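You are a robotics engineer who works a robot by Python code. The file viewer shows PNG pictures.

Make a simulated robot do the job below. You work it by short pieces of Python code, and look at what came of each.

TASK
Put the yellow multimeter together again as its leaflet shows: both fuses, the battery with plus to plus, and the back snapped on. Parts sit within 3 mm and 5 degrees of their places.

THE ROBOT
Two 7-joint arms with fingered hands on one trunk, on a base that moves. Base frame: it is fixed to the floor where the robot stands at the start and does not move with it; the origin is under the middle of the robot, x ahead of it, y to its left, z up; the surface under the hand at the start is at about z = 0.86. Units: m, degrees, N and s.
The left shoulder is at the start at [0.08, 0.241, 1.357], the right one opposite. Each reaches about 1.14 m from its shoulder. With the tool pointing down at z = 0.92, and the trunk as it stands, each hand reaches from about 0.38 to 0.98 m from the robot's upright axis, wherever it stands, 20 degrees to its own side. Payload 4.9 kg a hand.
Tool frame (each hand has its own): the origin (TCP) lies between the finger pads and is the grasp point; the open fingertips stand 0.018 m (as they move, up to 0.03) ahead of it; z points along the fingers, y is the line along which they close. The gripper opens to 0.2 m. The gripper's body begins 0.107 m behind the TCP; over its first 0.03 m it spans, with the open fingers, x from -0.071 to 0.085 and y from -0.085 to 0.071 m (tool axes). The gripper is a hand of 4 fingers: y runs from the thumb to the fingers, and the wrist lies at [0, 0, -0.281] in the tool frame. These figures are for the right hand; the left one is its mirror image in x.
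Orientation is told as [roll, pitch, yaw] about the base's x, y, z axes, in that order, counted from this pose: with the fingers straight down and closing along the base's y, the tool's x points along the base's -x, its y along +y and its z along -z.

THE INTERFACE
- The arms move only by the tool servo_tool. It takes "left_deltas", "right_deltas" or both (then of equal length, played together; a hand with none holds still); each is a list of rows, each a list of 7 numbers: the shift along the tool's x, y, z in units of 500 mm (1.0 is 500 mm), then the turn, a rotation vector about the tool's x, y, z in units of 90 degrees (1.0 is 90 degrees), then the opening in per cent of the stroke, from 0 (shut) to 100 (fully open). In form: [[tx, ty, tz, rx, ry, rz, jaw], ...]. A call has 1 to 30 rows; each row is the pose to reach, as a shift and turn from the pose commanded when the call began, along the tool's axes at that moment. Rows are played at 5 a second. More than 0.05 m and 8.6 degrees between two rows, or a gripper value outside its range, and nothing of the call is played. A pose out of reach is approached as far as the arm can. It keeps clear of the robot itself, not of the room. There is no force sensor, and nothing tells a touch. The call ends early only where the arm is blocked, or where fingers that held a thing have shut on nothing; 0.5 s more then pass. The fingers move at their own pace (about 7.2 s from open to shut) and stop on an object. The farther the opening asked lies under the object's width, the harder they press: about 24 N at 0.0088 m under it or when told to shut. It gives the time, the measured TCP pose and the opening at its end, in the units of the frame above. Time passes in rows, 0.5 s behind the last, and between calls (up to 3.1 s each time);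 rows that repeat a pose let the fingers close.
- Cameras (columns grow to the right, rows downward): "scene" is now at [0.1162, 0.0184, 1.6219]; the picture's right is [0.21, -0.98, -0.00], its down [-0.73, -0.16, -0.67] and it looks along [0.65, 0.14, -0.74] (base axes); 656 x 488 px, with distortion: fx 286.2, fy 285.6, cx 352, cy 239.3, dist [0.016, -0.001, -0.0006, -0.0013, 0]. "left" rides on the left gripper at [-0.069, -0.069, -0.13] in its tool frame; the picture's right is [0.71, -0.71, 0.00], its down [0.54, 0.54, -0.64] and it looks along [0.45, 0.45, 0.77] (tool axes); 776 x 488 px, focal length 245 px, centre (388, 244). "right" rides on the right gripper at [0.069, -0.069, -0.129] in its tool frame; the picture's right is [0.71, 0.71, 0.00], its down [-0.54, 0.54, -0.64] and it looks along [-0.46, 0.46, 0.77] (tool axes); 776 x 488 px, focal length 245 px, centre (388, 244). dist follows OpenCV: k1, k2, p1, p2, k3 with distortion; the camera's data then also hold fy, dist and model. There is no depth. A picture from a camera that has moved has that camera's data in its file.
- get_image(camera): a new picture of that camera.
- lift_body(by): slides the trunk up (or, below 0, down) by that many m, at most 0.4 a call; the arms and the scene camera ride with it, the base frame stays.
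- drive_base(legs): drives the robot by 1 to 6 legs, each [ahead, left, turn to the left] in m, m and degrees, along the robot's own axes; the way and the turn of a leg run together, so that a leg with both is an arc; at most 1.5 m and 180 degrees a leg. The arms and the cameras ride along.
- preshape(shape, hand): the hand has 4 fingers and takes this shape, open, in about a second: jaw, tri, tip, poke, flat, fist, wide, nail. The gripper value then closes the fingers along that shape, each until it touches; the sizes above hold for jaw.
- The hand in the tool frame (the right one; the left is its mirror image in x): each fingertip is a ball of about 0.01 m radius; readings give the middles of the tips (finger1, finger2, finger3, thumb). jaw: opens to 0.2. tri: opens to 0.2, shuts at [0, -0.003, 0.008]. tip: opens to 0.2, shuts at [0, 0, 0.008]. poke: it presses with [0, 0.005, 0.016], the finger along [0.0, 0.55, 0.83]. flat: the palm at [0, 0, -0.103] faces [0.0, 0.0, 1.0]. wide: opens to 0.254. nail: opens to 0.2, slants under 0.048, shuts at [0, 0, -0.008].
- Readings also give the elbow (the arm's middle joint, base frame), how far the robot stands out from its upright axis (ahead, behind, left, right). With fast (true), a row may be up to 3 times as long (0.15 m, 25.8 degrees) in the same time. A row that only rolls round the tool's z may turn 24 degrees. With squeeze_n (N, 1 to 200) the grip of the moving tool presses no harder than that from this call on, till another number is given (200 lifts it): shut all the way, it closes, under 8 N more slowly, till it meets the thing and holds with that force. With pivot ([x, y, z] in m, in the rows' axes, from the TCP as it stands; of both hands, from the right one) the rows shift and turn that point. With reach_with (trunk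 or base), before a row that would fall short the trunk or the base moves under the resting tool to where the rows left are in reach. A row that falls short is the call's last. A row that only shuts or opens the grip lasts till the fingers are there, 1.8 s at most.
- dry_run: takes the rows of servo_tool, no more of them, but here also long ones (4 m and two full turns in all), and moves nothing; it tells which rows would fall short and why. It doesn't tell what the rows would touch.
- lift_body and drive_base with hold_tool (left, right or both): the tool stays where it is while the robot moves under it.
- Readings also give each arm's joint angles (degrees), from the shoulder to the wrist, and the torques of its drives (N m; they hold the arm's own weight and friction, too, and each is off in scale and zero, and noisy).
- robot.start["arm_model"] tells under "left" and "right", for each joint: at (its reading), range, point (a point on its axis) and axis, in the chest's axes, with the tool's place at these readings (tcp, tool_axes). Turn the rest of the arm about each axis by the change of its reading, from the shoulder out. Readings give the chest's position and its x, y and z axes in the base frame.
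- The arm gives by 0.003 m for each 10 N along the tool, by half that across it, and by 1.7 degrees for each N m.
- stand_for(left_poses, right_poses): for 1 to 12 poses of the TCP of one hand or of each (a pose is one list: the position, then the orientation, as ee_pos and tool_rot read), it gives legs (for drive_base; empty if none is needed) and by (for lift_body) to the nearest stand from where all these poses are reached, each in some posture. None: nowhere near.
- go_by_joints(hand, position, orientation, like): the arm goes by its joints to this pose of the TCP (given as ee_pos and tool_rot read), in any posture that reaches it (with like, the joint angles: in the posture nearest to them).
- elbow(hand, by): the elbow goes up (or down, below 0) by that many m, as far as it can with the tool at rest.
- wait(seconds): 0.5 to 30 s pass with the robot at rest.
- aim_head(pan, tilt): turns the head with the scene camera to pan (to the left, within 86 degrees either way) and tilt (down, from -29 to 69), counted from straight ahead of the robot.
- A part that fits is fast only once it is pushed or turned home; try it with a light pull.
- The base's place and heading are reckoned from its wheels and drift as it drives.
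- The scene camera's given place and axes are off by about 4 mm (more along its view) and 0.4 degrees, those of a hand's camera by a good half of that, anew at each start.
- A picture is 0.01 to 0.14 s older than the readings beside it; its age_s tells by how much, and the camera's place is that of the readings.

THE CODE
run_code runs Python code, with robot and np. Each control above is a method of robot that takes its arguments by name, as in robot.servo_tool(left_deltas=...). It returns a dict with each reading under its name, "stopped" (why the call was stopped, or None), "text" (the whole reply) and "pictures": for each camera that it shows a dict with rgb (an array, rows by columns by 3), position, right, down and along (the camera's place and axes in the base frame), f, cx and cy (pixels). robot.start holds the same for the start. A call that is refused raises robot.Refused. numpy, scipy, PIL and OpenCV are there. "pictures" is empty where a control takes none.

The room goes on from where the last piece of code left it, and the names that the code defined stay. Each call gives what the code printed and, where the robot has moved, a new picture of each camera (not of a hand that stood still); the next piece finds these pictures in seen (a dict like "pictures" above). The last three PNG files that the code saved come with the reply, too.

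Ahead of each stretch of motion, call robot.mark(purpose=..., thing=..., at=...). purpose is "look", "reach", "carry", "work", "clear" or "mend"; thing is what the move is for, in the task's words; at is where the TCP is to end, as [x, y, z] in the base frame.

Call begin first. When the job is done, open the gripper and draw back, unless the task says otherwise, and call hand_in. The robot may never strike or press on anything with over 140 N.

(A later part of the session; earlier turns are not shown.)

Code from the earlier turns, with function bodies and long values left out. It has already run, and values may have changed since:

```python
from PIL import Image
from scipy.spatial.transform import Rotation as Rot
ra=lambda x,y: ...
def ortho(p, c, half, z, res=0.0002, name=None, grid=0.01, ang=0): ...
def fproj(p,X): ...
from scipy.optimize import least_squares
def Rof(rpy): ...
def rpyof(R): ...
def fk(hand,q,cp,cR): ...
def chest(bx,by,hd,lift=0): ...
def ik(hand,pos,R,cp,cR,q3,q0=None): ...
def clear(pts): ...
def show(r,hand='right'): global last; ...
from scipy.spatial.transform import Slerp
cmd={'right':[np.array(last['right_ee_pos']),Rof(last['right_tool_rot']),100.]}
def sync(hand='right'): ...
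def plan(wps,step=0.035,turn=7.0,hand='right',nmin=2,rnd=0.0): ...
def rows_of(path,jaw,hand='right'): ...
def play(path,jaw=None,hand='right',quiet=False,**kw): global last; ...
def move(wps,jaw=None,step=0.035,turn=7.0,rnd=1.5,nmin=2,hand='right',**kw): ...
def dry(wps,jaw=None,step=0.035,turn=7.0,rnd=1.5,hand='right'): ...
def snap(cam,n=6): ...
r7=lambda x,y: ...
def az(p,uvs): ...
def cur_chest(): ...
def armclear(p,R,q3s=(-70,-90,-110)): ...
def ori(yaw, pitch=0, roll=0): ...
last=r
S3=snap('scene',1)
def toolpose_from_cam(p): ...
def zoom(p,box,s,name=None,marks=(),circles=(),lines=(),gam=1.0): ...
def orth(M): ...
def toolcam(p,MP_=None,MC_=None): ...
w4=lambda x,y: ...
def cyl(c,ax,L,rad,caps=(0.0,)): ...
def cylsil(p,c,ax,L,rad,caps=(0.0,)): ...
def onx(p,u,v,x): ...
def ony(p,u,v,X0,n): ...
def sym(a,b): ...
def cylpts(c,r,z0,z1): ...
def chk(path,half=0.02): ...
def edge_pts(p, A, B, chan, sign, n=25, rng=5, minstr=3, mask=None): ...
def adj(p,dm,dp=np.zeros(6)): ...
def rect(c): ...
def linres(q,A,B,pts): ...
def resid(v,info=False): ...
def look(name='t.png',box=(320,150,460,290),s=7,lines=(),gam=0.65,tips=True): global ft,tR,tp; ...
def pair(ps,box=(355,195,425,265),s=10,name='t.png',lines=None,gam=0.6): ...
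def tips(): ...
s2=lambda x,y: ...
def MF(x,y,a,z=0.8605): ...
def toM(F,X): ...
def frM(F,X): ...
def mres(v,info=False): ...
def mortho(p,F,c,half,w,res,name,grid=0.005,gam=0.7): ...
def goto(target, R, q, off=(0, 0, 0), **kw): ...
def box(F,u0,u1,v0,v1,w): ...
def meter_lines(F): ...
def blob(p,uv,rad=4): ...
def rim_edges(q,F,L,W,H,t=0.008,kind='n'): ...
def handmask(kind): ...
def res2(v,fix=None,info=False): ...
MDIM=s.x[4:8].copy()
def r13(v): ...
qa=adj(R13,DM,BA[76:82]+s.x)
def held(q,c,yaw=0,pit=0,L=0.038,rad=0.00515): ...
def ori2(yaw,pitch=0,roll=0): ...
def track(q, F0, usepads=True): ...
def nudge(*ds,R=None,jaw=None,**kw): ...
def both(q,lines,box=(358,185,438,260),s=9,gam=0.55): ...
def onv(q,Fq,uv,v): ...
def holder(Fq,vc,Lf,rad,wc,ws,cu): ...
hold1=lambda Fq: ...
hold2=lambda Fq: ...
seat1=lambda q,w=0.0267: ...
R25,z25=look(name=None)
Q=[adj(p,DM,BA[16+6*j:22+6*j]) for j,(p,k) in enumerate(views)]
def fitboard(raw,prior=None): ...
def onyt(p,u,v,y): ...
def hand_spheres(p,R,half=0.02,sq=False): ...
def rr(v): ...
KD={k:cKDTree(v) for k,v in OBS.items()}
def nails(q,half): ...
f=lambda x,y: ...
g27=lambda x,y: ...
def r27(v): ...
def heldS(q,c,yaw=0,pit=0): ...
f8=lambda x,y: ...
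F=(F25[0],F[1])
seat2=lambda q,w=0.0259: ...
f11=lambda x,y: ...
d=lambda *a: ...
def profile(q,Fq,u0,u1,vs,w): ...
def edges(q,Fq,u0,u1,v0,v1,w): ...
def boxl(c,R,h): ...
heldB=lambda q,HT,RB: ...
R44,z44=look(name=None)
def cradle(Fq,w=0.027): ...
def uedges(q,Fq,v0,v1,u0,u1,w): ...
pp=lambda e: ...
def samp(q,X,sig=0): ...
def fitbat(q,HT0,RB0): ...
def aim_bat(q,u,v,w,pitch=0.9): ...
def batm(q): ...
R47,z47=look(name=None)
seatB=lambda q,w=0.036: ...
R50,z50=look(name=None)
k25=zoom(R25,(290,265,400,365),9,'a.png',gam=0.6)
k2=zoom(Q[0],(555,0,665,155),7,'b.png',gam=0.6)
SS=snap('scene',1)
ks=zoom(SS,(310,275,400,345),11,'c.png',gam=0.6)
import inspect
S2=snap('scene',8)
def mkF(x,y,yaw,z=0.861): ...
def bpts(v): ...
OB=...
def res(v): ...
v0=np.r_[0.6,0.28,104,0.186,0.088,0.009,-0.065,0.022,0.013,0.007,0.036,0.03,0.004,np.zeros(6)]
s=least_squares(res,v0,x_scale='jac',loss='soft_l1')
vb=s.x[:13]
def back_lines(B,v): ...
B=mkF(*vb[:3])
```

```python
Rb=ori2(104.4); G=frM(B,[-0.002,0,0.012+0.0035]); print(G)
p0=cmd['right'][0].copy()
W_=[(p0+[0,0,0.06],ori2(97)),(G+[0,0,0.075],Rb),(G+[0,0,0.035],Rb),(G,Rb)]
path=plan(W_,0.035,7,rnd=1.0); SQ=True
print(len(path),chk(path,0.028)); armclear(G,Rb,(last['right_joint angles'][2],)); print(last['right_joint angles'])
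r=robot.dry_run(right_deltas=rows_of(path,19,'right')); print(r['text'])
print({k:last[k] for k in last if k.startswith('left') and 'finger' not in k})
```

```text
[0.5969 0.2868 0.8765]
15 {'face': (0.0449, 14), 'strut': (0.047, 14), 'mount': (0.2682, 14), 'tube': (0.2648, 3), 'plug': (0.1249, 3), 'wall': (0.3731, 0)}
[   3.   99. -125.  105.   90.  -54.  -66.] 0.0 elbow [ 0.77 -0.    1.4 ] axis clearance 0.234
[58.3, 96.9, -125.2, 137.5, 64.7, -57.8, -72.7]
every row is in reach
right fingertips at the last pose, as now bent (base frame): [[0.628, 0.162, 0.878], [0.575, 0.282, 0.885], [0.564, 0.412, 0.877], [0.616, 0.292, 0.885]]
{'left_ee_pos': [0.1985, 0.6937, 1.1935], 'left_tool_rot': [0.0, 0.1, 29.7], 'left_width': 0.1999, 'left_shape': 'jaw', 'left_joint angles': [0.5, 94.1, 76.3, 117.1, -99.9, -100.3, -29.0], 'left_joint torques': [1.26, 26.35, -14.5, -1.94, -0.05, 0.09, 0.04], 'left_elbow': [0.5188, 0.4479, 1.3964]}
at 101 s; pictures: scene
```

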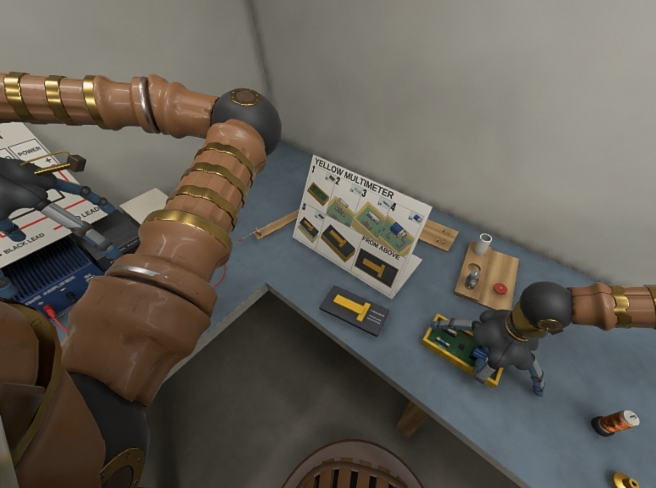

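```python
p0,R0,_=cmd['right']; p0=p0.copy()
robot.mark(purpose='clear',thing='battery',at=(p0+[0,0.004,0.06]).tolist())
path=[(p0+[0,0,-0.001],R0),(p0+[0,0,-0.001],R0),(p0+[0,0,0.006],R0),(p0+[0,0,0.022],ori2(96.5,0)*0+R0),(p0+[0,0.001,0.045],Slerp([0,1],Rot.from_matrix([R0,ori2(97)]))(0.6).as_matrix()),(p0+[0,0.004,0.06],ori2(97))]
play(path,jaw=[14,19.5,19.5,19.5,19.5,19.5])
qa,za=look('r.png',(250,100,540,370),4.4,tips=False); Fa=track(qa,F)
S3=snap('scene',8); zoom(S3,(400,290,530,410),9,'s.png')
```

```text
Traceback (most recent call last):
  File "code87", line 4, in <module>
    play(path,jaw=[14,19.5,19.5,19.5,19.5,19.5])
    ~~~~^^^^^^^^^^^^^^^^^^^^^^^^^^^^^^^^^^^^^^^^
  File "code8", line 28, in play
    r=robot.servo_tool(**{hand+'_deltas':rows},**kw)
Refused: row 5 steps farther than a row can; nothing moved
at 101 s; pictures: scene
```

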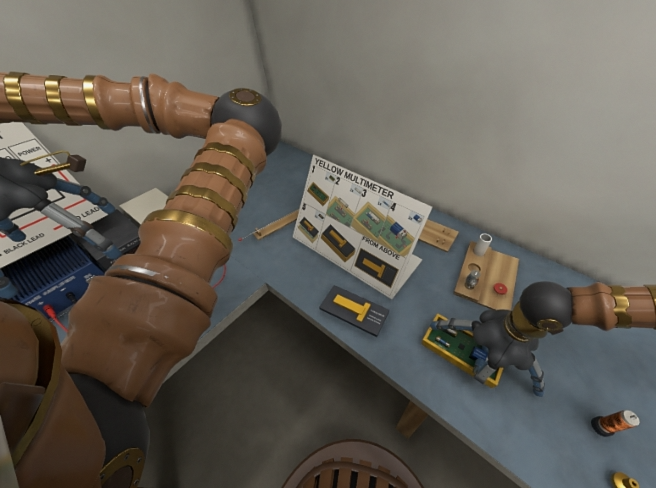

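```python
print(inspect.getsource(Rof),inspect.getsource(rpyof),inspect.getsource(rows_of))
R0=np.diag([-1.,1,-1]); print(rpyof(cmd['right'][1]), ori2(97), rpyof(Rb))
import types
used=set()
for n,f in list(globals().items()):
    if isinstance(f,types.FunctionType) and f.__code__.co_filename.startswith('code'):
        def names(c):
            s=set(c.co_names)
            for k in c.co_consts:
                if isinstance(k,types.CodeType): s|=names(k)
            return s
        g={x for x in names(f.__code__) if x in globals() and not callable(globals()[x]) and not isinstance(globals()[x],types.ModuleType)}
        if g: print(n,g)
```

```text
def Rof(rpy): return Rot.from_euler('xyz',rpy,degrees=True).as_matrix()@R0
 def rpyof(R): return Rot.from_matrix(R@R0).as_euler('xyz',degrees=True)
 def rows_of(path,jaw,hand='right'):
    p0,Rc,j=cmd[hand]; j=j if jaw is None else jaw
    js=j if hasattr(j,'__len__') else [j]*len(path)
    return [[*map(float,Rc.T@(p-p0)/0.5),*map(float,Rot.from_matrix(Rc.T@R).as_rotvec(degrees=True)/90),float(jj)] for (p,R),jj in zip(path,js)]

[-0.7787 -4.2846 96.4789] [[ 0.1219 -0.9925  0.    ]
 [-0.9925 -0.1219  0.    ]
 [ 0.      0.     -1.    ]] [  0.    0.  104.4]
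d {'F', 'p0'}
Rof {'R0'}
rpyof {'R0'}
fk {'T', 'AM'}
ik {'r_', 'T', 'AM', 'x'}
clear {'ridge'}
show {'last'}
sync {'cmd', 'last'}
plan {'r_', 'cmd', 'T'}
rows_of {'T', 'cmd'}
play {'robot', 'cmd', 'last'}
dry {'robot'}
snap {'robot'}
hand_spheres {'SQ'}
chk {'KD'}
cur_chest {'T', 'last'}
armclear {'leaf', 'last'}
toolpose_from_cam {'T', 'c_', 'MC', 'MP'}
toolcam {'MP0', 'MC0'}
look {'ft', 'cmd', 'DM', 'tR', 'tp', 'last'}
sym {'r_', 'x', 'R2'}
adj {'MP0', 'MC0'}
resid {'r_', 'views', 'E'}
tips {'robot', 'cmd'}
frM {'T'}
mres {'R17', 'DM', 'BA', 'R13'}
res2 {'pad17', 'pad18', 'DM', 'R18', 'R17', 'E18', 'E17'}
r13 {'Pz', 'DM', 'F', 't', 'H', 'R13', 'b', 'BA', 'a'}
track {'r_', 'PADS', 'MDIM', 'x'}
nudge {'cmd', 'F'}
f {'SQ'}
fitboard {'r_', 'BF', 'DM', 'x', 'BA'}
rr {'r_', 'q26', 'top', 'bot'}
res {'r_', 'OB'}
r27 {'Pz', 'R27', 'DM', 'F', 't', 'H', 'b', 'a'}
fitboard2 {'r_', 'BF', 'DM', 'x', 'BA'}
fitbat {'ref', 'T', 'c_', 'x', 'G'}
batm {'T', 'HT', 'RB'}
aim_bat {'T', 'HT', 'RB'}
at 101 s; pictures: none, as the robot has not moved
```

```python
pc,Rc0,_=cmd['right']; pc=pc.copy(); sl_=Slerp([0,1],Rot.from_matrix([Rc0,ori2(97)]))
robot.mark(purpose='clear',thing='battery',at=(pc+[0,0.004,0.06]).tolist())
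path=[(pc+[0,0,-0.001],Rc0),(pc+[0,0,-0.001],Rc0),(pc+[0,0,0.006],Rc0),(pc+[0,0,0.022],sl_(0.2).as_matrix()),(pc+[0,0.001,0.045],sl_(0.65).as_matrix()),(pc+[0,0.004,0.06],ori2(97))]
play(path,jaw=[14,19.5,19.5,19.5,19.5,19.5])
qa,za=look('r.png',(250,100,540,370),4.4,tips=False); Fa=track(qa,F)
S3=snap('scene',8); zoom(S3,(400,290,530,410),9,'s.png')
```

```text
t 103.0 stopped None
  ee_pos [0.7037, -0.0435, 0.9575]
  tool_rot [-0.3, -0.1, 97.2]
  width 0.0392
  fingertips [[0.1464, -0.0002, -0.0128], [0.0001, 0.0295, -0.0082], [-0.1418, 0.0004, -0.0096], [0.0006, -0.0288, -0.0076]]
  joint angles [56.0, 104.4, -118.2, 139.6, 77.2, -60.8, -74.2]
  joint torques [0.77, 24.41, 10.92, 2.02, -0.09, 0.1, 0.02]
  elbow [0.801, -0.3907, 1.4467]
  base [0.2022, -0.061, 29.7] chest [0.2071, -0.0558, 1.3555]
cam tcp [ 0.7043 -0.0459  0.9571] [-0.1752 -0.1022 97.2777] cmd [ 0.7055 -0.0438  0.9539] [ 0.  0. 97.]
track shift [-0.161  -0.9156  0.6415] [-0.0027 -0.2124  0.1696] n 207 pads 0 med 0.2 | tcp in meter [41.1157  0.4493 93.9851]
at 103 s; pictures: scene, right, r.png, s.png
```

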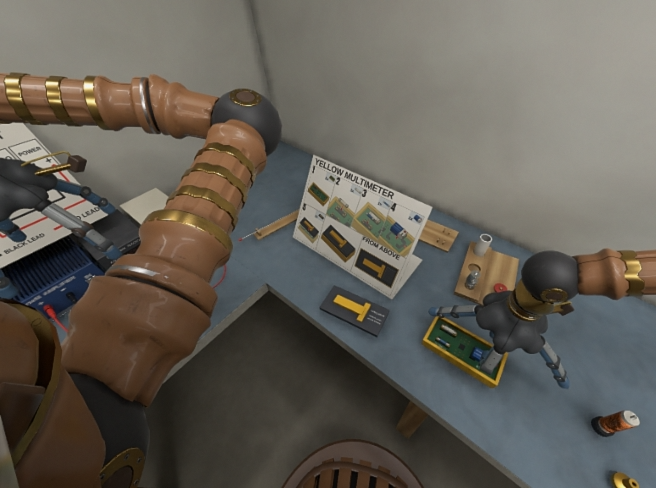

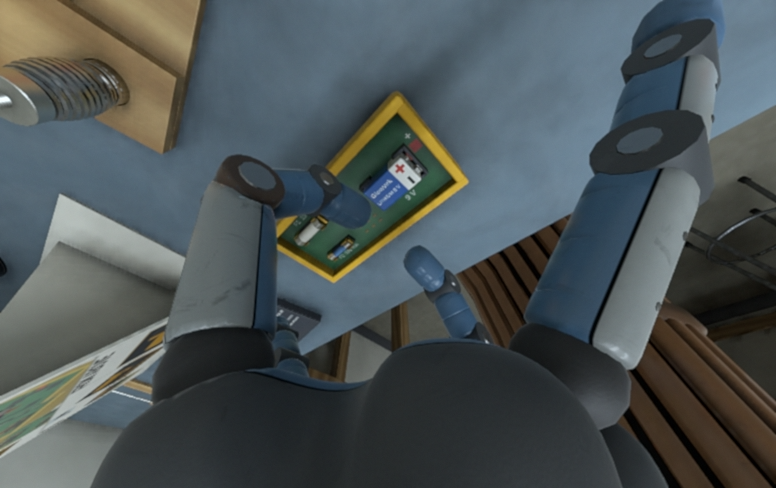

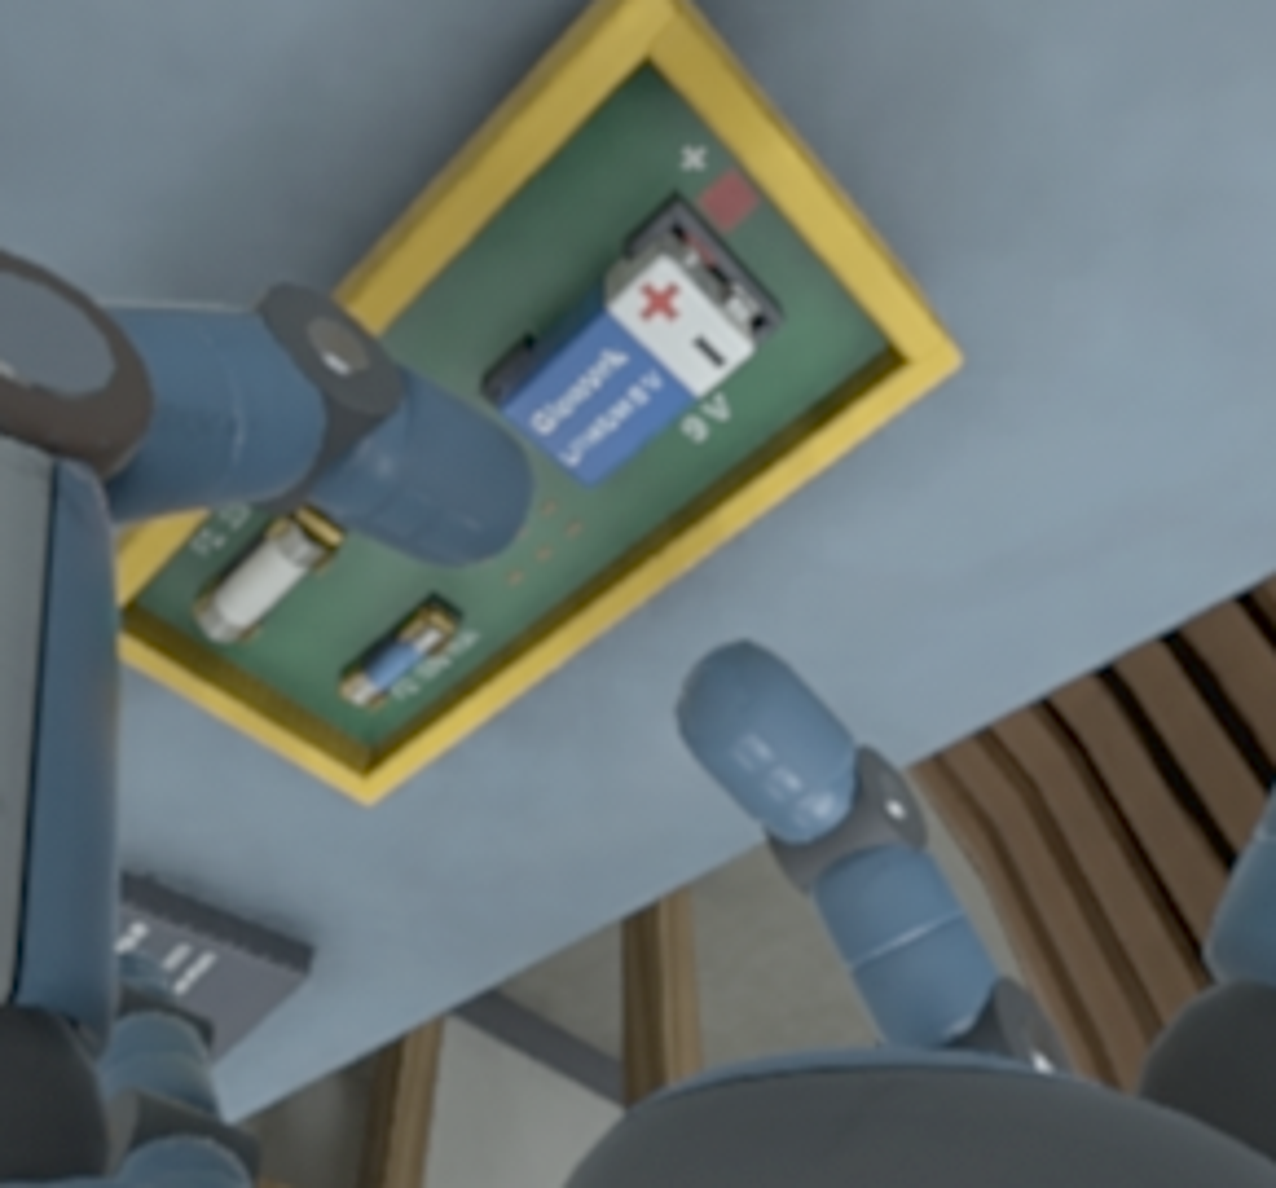

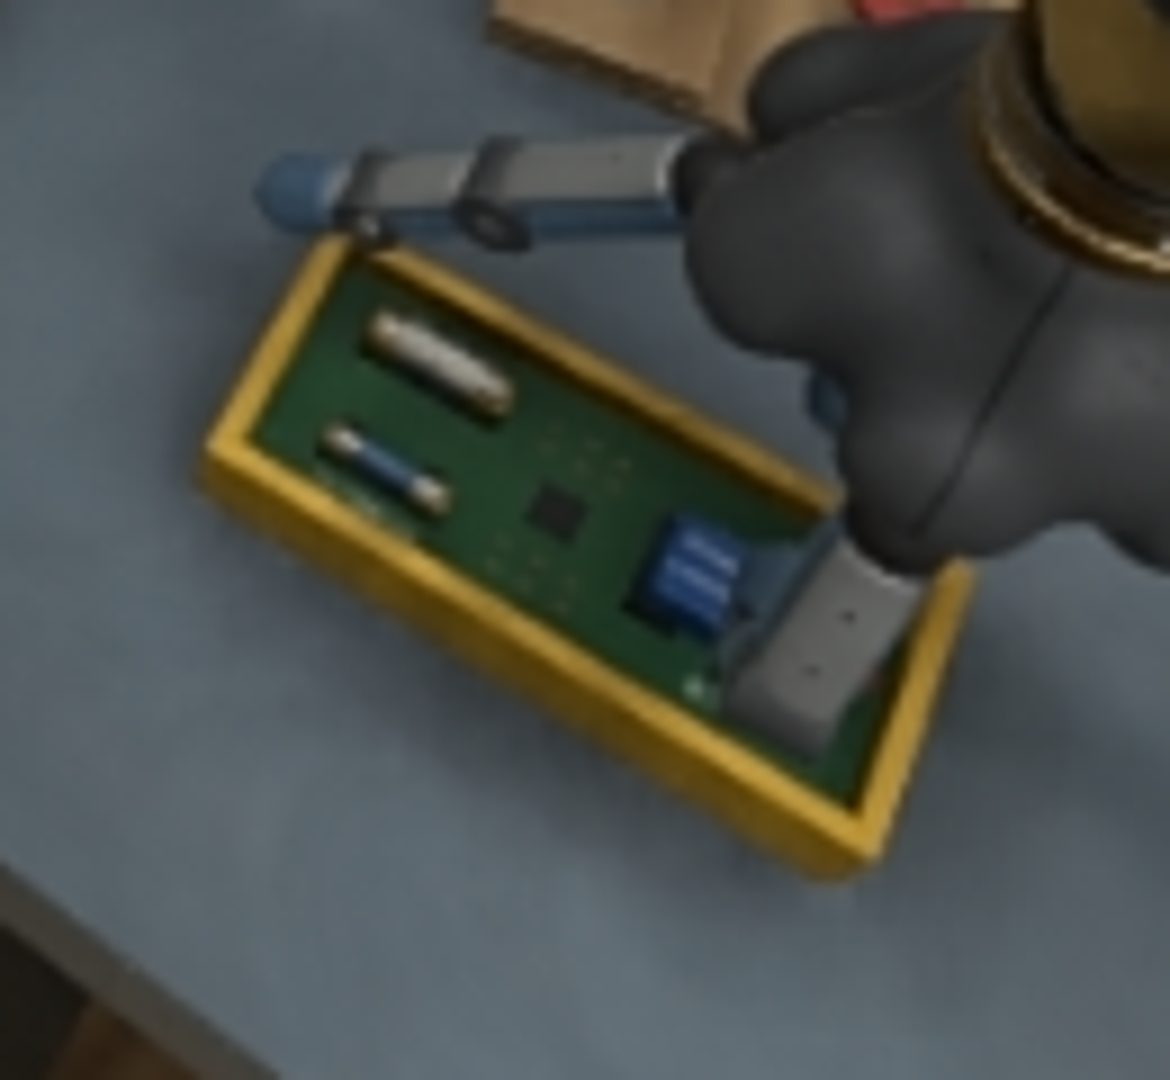

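```python
GB=frM(B,[-0.002,0,0.0155])
robot.mark(purpose='reach',thing='back',at=GB.tolist())
move([(GB+[0.012,-0.04,0.07],Rb),(GB+[0,0,0.035],Rb)],jaw=19.5,step=0.04,rnd=1.0)
qb,zb=look('r.png',(200,60,600,400),3.3,lines=back_lines(B,vb))
S4=snap('scene',8); zoom(S4,(400,290,530,410),9,'s.png')
```

```text
t 105.7 stopped None
  ee_pos [0.5949, 0.2884, 0.9134]
  tool_rot [0.1, 0.3, 104.5]
  width 0.0392
  fingertips [[0.1464, -0.0002, -0.0128], [0.0001, 0.0295, -0.0082], [-0.1442, 0.0002, -0.0108], [0.0006, -0.0288, -0.0076]]
  joint angles [9.5, 91.8, -112.2, 107.9, 84.5, -68.5, -65.6]
  joint torques [-0.07, 33.22, 15.08, 0.51, -0.02, 0.25, 0.01]
  elbow [0.8004, -0.0384, 1.3549]
  base [0.2022, -0.0611, 29.7] chest [0.207, -0.0541, 1.3536]
cam tcp [0.5946 0.2873 0.9119] [  0.0194   0.372  104.5233] cmd [0.5969 0.2868 0.9115] [  0.    0.  104.4]
at 106 s; pictures: scene, right, r.png, s.png
```

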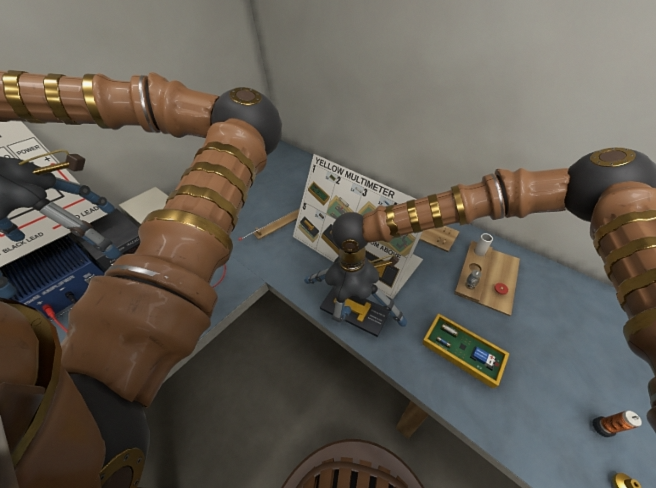

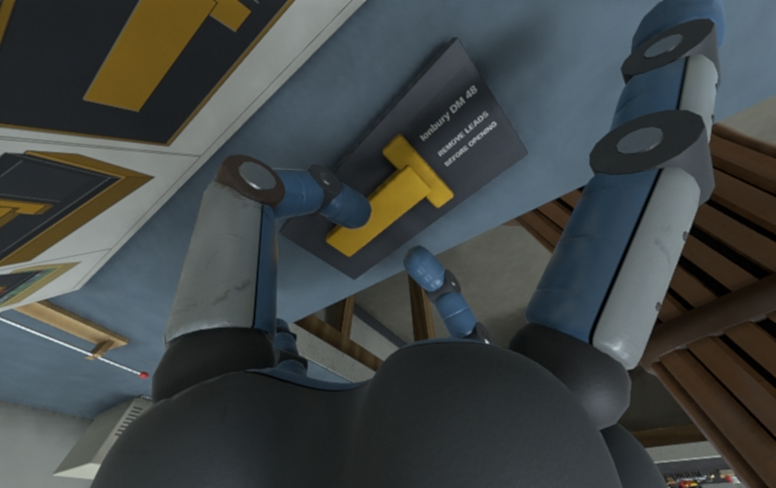

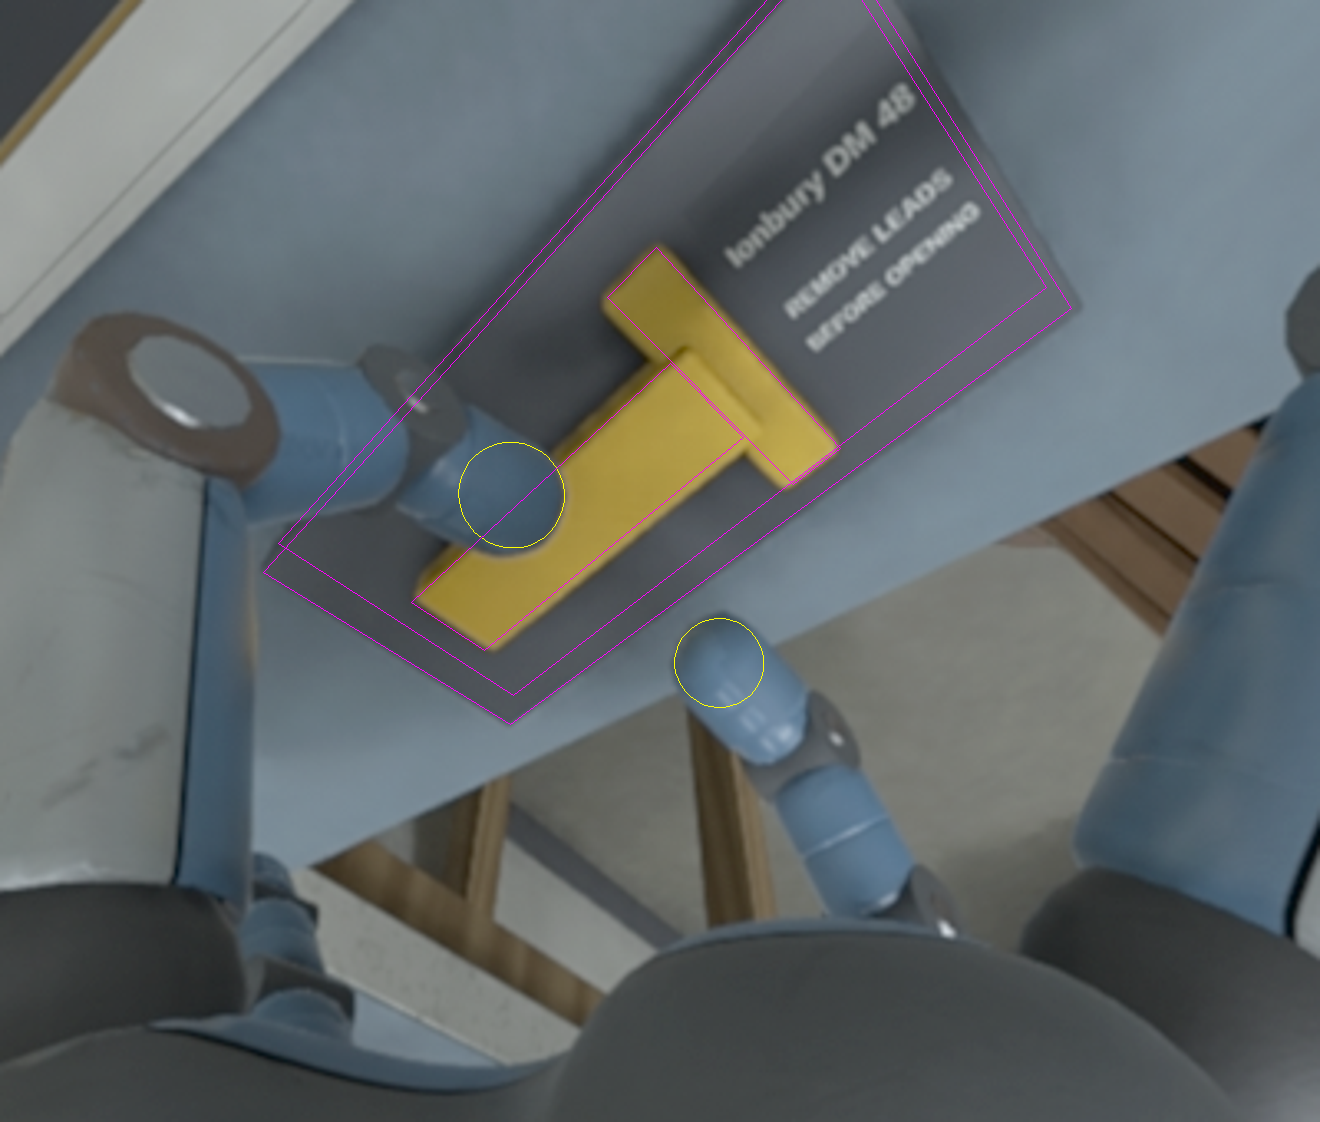

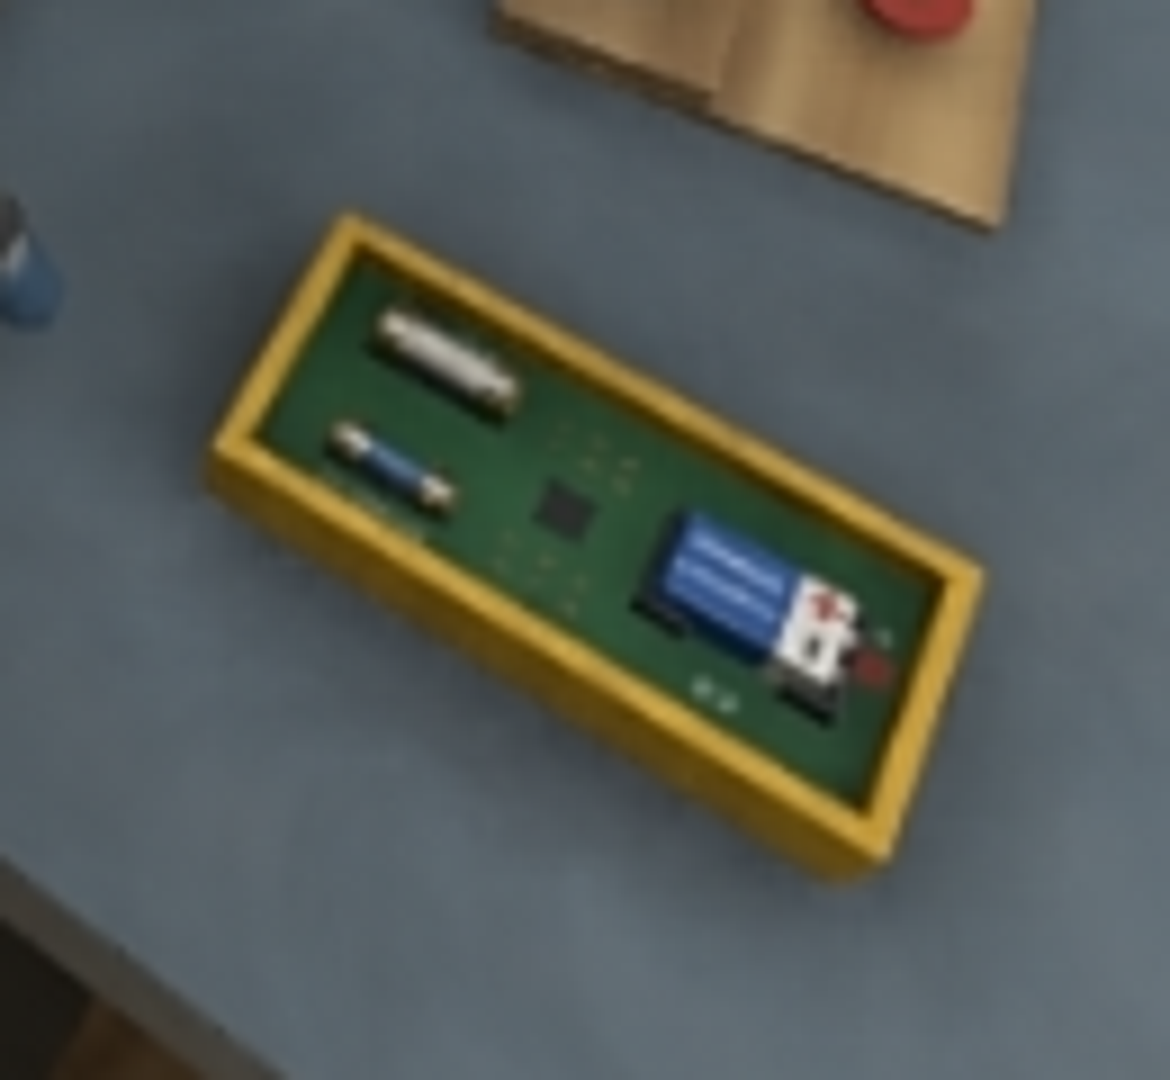

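```python
kb=zoom(qb,(265,25,545,290),4.6,'r.png',gam=0.8); kb2=zoom(qb,(315,120,465,270),8,'t.png',gam=0.8)
kb3=zoom(qb,(0,0,300,260),4.4,'a.png',gam=0.7)
```

```text
at 106 s; pictures: r.png, t.png, a.png
```

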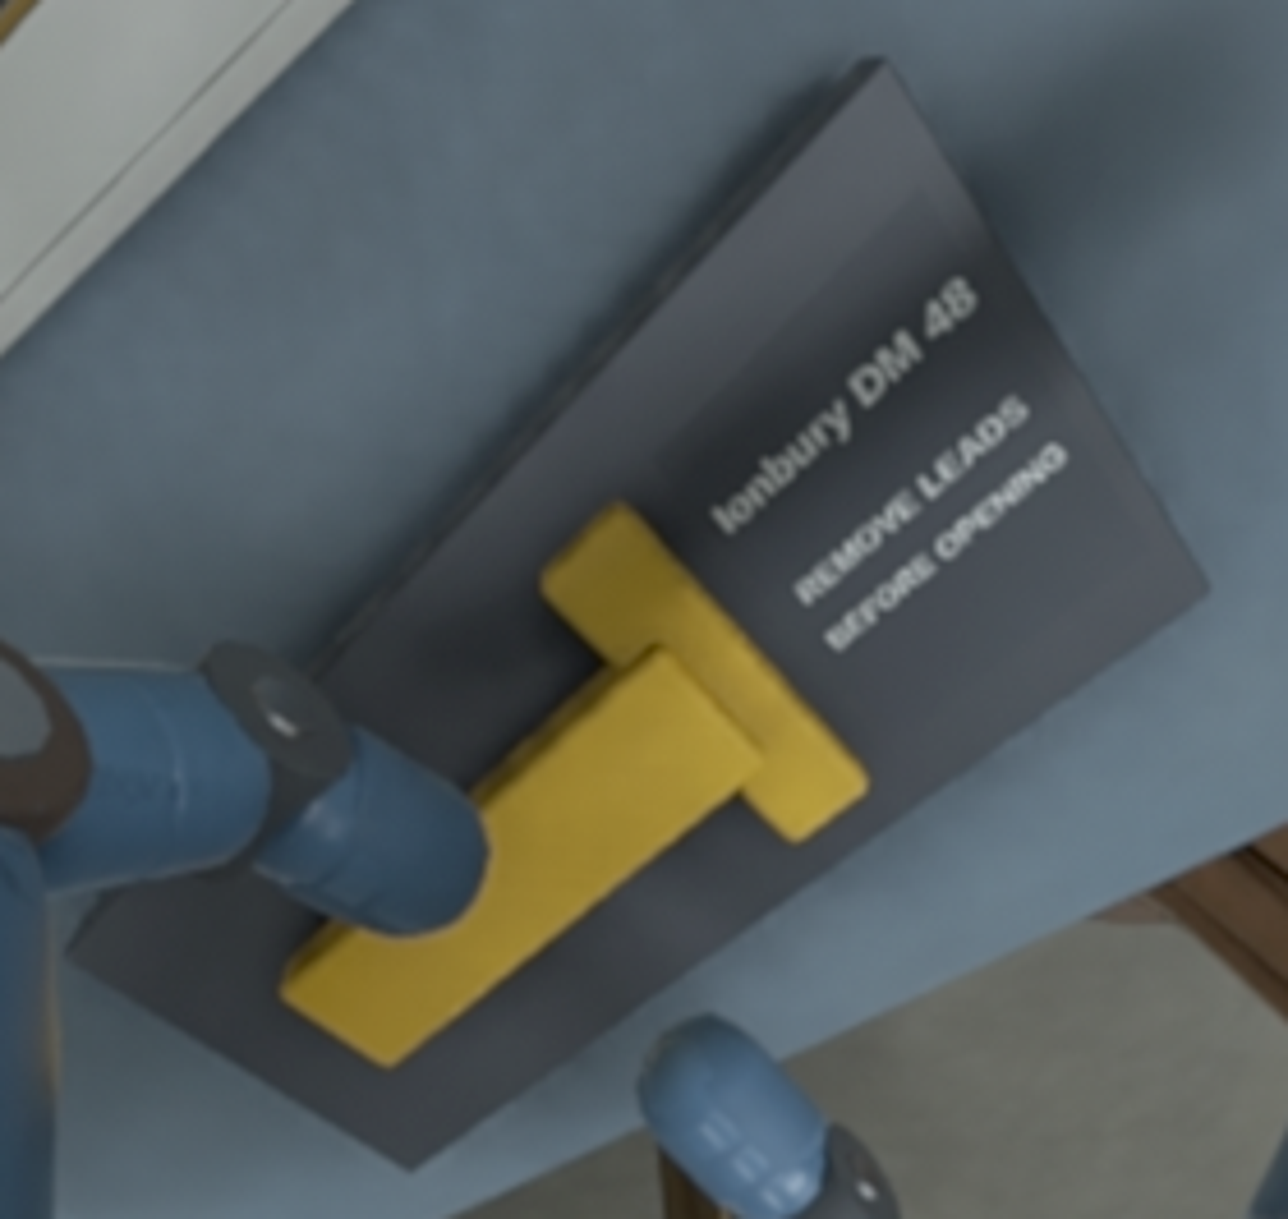

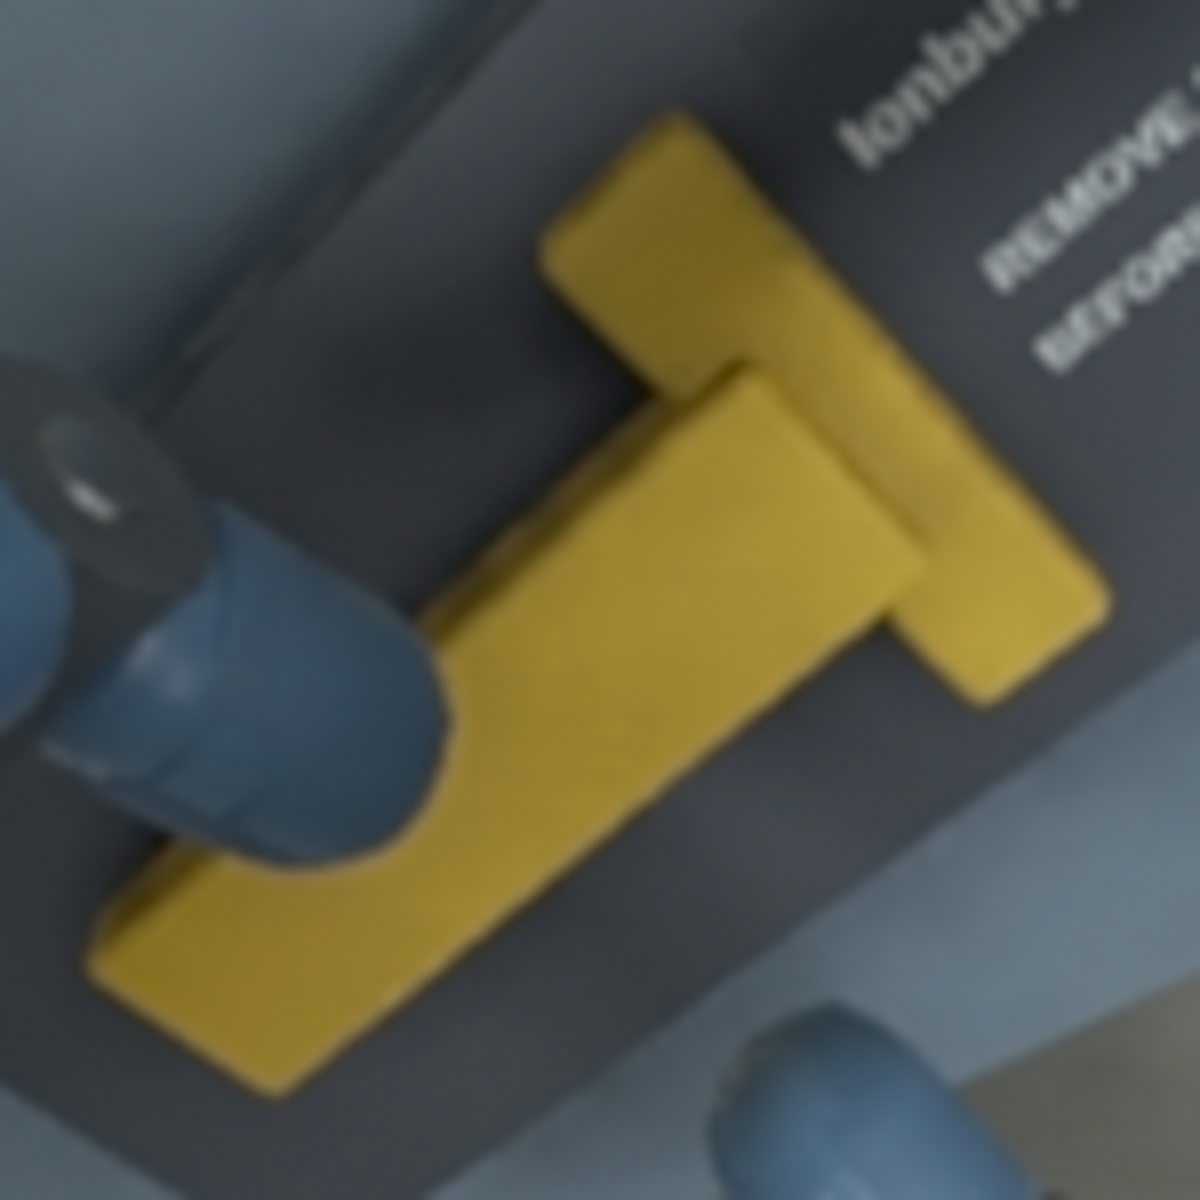

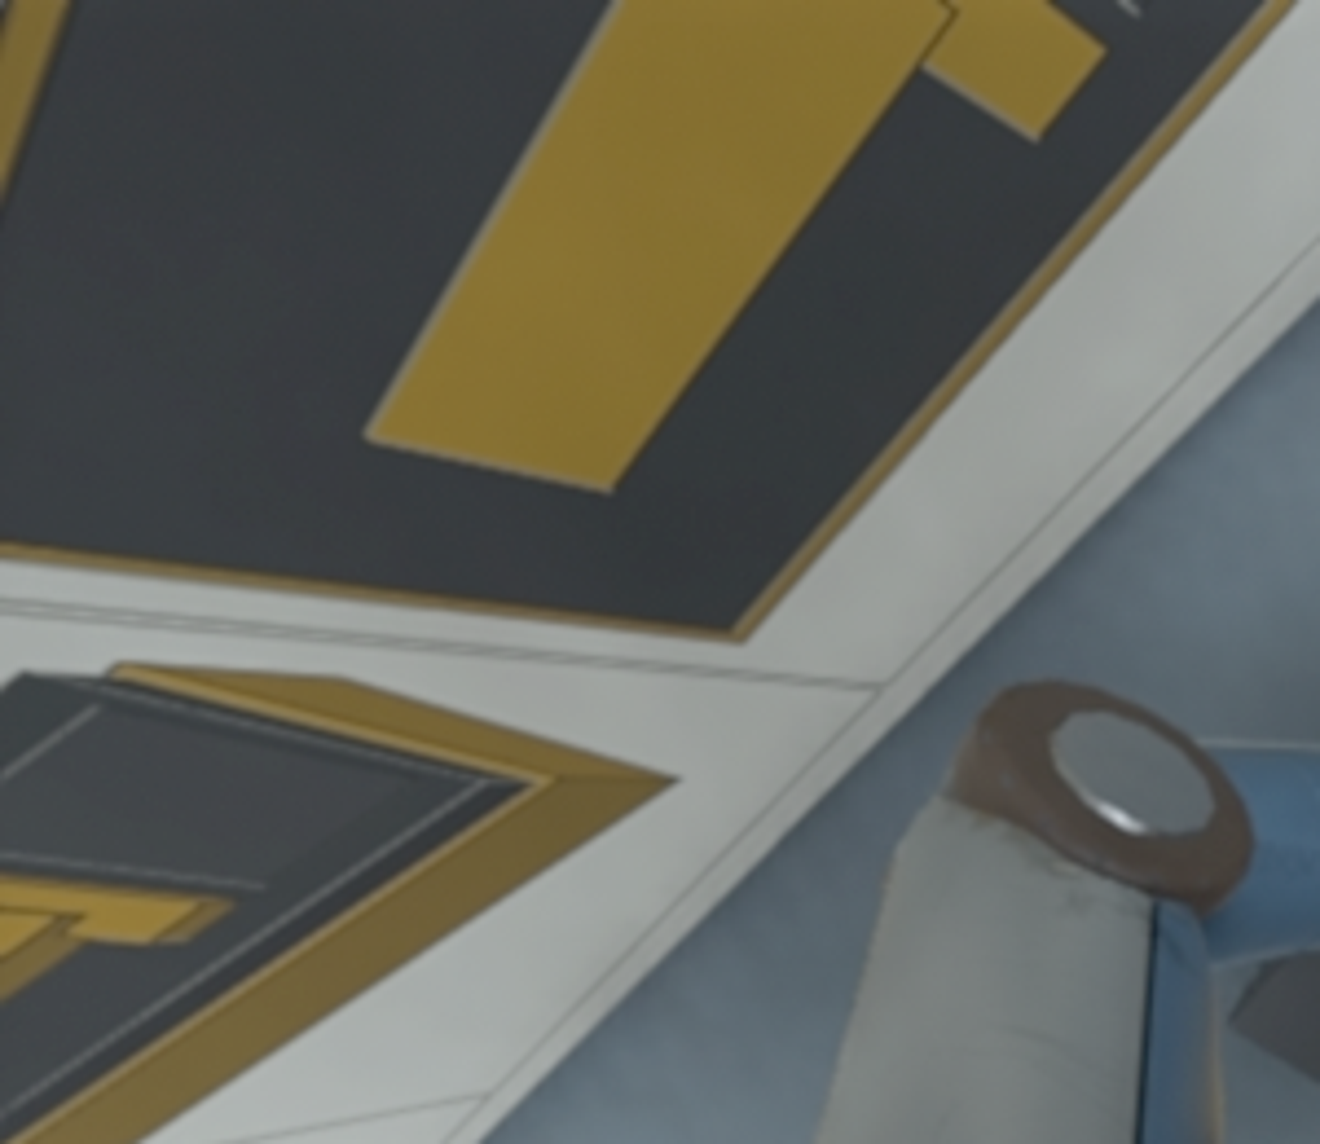

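```python
def bpts(v):
    L,W,H,s0,s1,sw,sh,c0,c1,cw,ch=v
    return dict(FR=[L/2,W/2,H],NR=[L/2,-W/2,H],NL=[-L/2,-W/2,H],FL=[-L/2,W/2,H],bFR=[L/2,W/2,0],bNR=[L/2,-W/2,0],bFL=[-L/2,W/2,0],sFR=[s1,sw,H+sh],sNR=[s1,-sw,H+sh],sNL=[s0,-sw,H+sh],sFL=[s0,sw,H+sh],sbFL=[s0,sw,H],cFR=[c1,cw,H+ch],cNR=[c1,-cw,H+ch],cNL=[c0,-cw,H+ch],cFL=[c0,cw,H+ch])
def back_lines(B,v):
    L,W,H,s0,s1,sw,sh,c0,c1,cw,ch=v
    return box(B,-L/2,L/2,-W/2,W/2,0)+box(B,-L/2,L/2,-W/2,W/2,H)+box(B,s0,s1,-sw,sw,H+sh)+box(B,c0,c1,-cw,cw,H+ch)+[frM(B,[[s0,sw,H],[c0,sw,H]])]
OBb=[(qb,kb,{'FR':(885,58),'NR':(1214,591),'NL':(412,1173),'FL':(64,954),'bFL':(88,910),'bFR':(868,53)},0),
(qb,kb2,{'sFR':(750,368),'sNR':(935,572),'sNL':(277,1103),'sFL':(80,968),'sbFL':(103,912),'cFR':(685,110),'cNR':(1117,605),'cNL':(985,712),'cFL':(533,262)},0),
(R25,k25,OB[0][2],1),(Q[0],k2,OB[1][2],2),(SS,ks,OB[2][2],3),(qa,za,{'NR':(308,977),'bNR':(316,946)},4)]
def resb(v):
    Bx=mkF(*v[:4]); P_=bpts(v[4:15]); r=[]; o_=np.r_[0,0,v[15:]].reshape(-1,2)
    for p,k,o,i in OBb:
        for n,uv in o.items(): r.append((fproj(p,frM(Bx,P_[n]))[0]-np.array(k(*uv))+o_[i])/(0.8 if n[0]=='b' else 0.4))
    return np.r_[np.concatenate(r),v[15:]/1.0,(v[3]-0.861)/0.0015]
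s_=least_squares(resb,np.r_[0.597,0.285,104.4,0.861,0.186,0.088,0.012,-0.065,0.028,0.013,0.009,0.024,0.039,0.03,0.006,np.zeros(8)],x_scale='jac',loss='soft_l1')
print(s_.x.round(4)); print((s_.fun*0.4).round(1)); BD=s_.x[4:15]; B=mkF(*s_.x[:4])
print('sd',np.sqrt(np.diag(np.linalg.inv(s_.jac.T@s_.jac)))[:15].round(4))
print('tcp in back',toM(B,qb['tp'])*1e3, MDIM)
zoom(qb,(265,25,545,290),4.6,'r.png',gam=0.8,lines=back_lines(B,BD))
```

```text
[  0.5985   0.2829 104.0983   0.8626   0.1828   0.0856   0.014   -0.0627
   0.0289   0.0129   0.0111   0.0215   0.0381   0.0303   0.0067  -0.7189
  -0.5258   0.1114   1.3076   1.0395   0.9228  -0.3744  -0.4863]
[ 0.4 -0.2 -0.4  0.   0.6  0.1  0.2  0.2  0.1  0.2 -0.7  0.6 -0.6 -0.1
  0.3 -0.5 -0.2 -0.2  0.3  0.5 -0.2 -0.6 -0.4  0.3  1.  -0.2 -0.5  0.
  0.1 -0.  -0.2 -0.2  0.6 -0.   0.   0.  -0.3  0.7 -0.   0.3 -0.5 -0.8
  0.3 -0.  -0.8  0.3  0.2 -0.1  0.3 -1.2  0.2  0.3  0.7 -0.4 -0.3  0.6
  0.1  0.  -0.3  0.1  0.5 -0.2 -0.4 -0.1  0.1  0.1 -0.  -0.1 -0.3  0.
  0.  -0.1  0.   0.2  0.  -0.3 -0.3 -0.2  0.   0.5  0.4  0.4 -0.1 -0.2
  0.4]
sd [0.0004 0.0003 0.0864 0.0012 0.0007 0.0005 0.001  0.0005 0.0004 0.0002
 0.0005 0.0004 0.0004 0.0002 0.0005]
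tcp in back [-5.1417 -2.7505 49.2495] [0.19   0.0918 0.0076 0.0186]
at 106 s; pictures: r.png
```

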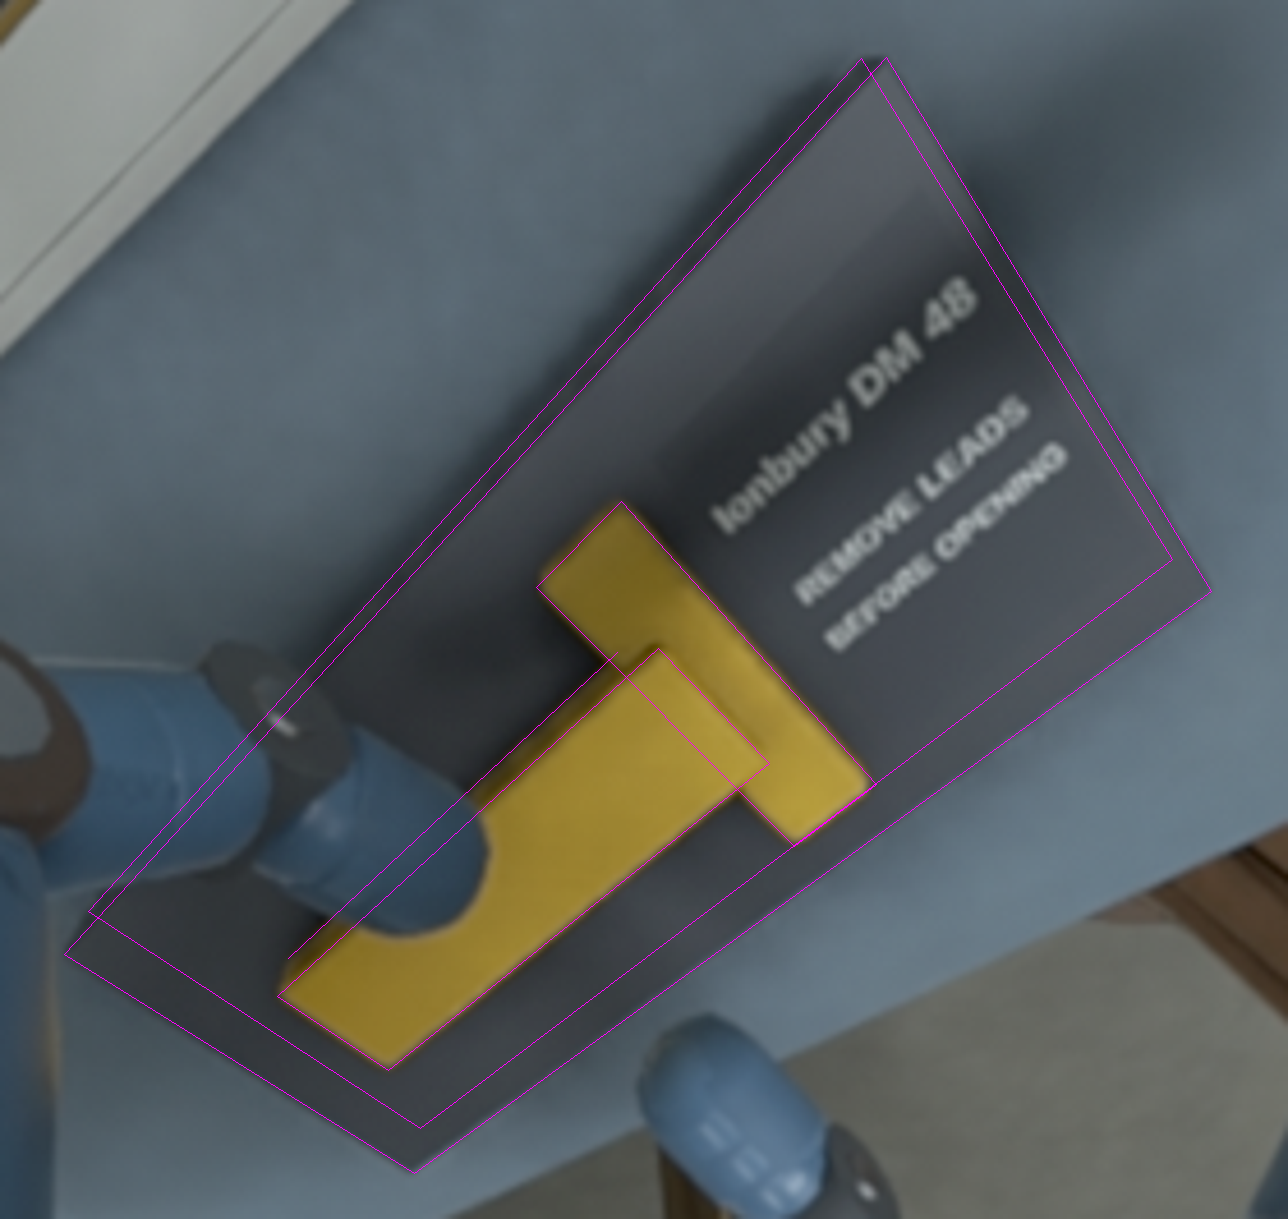

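```python
Rb=ori2(104.0)
tgt=goto(frM(B,[-0.0015,0,BD[2]+0.003]),Rb,qb); print(tgt)
robot.mark(purpose='reach',thing='back',at=tgt.tolist())
pc=cmd['right'][0].copy()
play([(np.r_[(tgt[:2]*2+pc[:2])/3,pc[2]-0.007],Rb),(tgt+[0,0,0.015],Rb),(tgt+[0,0,0.007],Rb),(tgt+[0,0,0.002],Rb),(tgt,Rb)],jaw=19.5)
qc,kc=look('r.png',(250,0,580,300),4,lines=back_lines(B,BD),gam=0.8); print(toM(B,qc['tp'])*1e3)
zoom(qc,(250,0,580,300),4,'t.png',gam=0.8)
```

```text
[0.6005 0.284  0.8792]
t 107.8 stopped None
  ee_pos [0.5992, 0.2836, 0.88]
  tool_rot [0.1, 0.3, 104.0]
  width 0.0392
  fingertips [[0.1464, -0.0002, -0.0128], [0.0001, 0.0295, -0.0082], [-0.1442, 0.0002, -0.0108], [0.0006, -0.0288, -0.0076]]
  joint angles [9.5, 88.8, -114.5, 106.2, 81.3, -67.0, -65.4]
  joint torques [0.41, 32.32, 14.64, 1.01, -0.16, 0.02, 0.08]
  elbow [0.7972, -0.0395, 1.3331]
  base [0.2022, -0.0611, 29.7] chest [0.2062, -0.0547, 1.3591]
cam tcp [0.6001 0.2829 0.8792] [  0.0562   0.1789 104.0381] cmd [0.6005 0.284  0.8792] [  0.   0. 104.]
[ 0.4578  1.5424 16.5242]
at 108 s; pictures: scene, right, r.png, t.png
```

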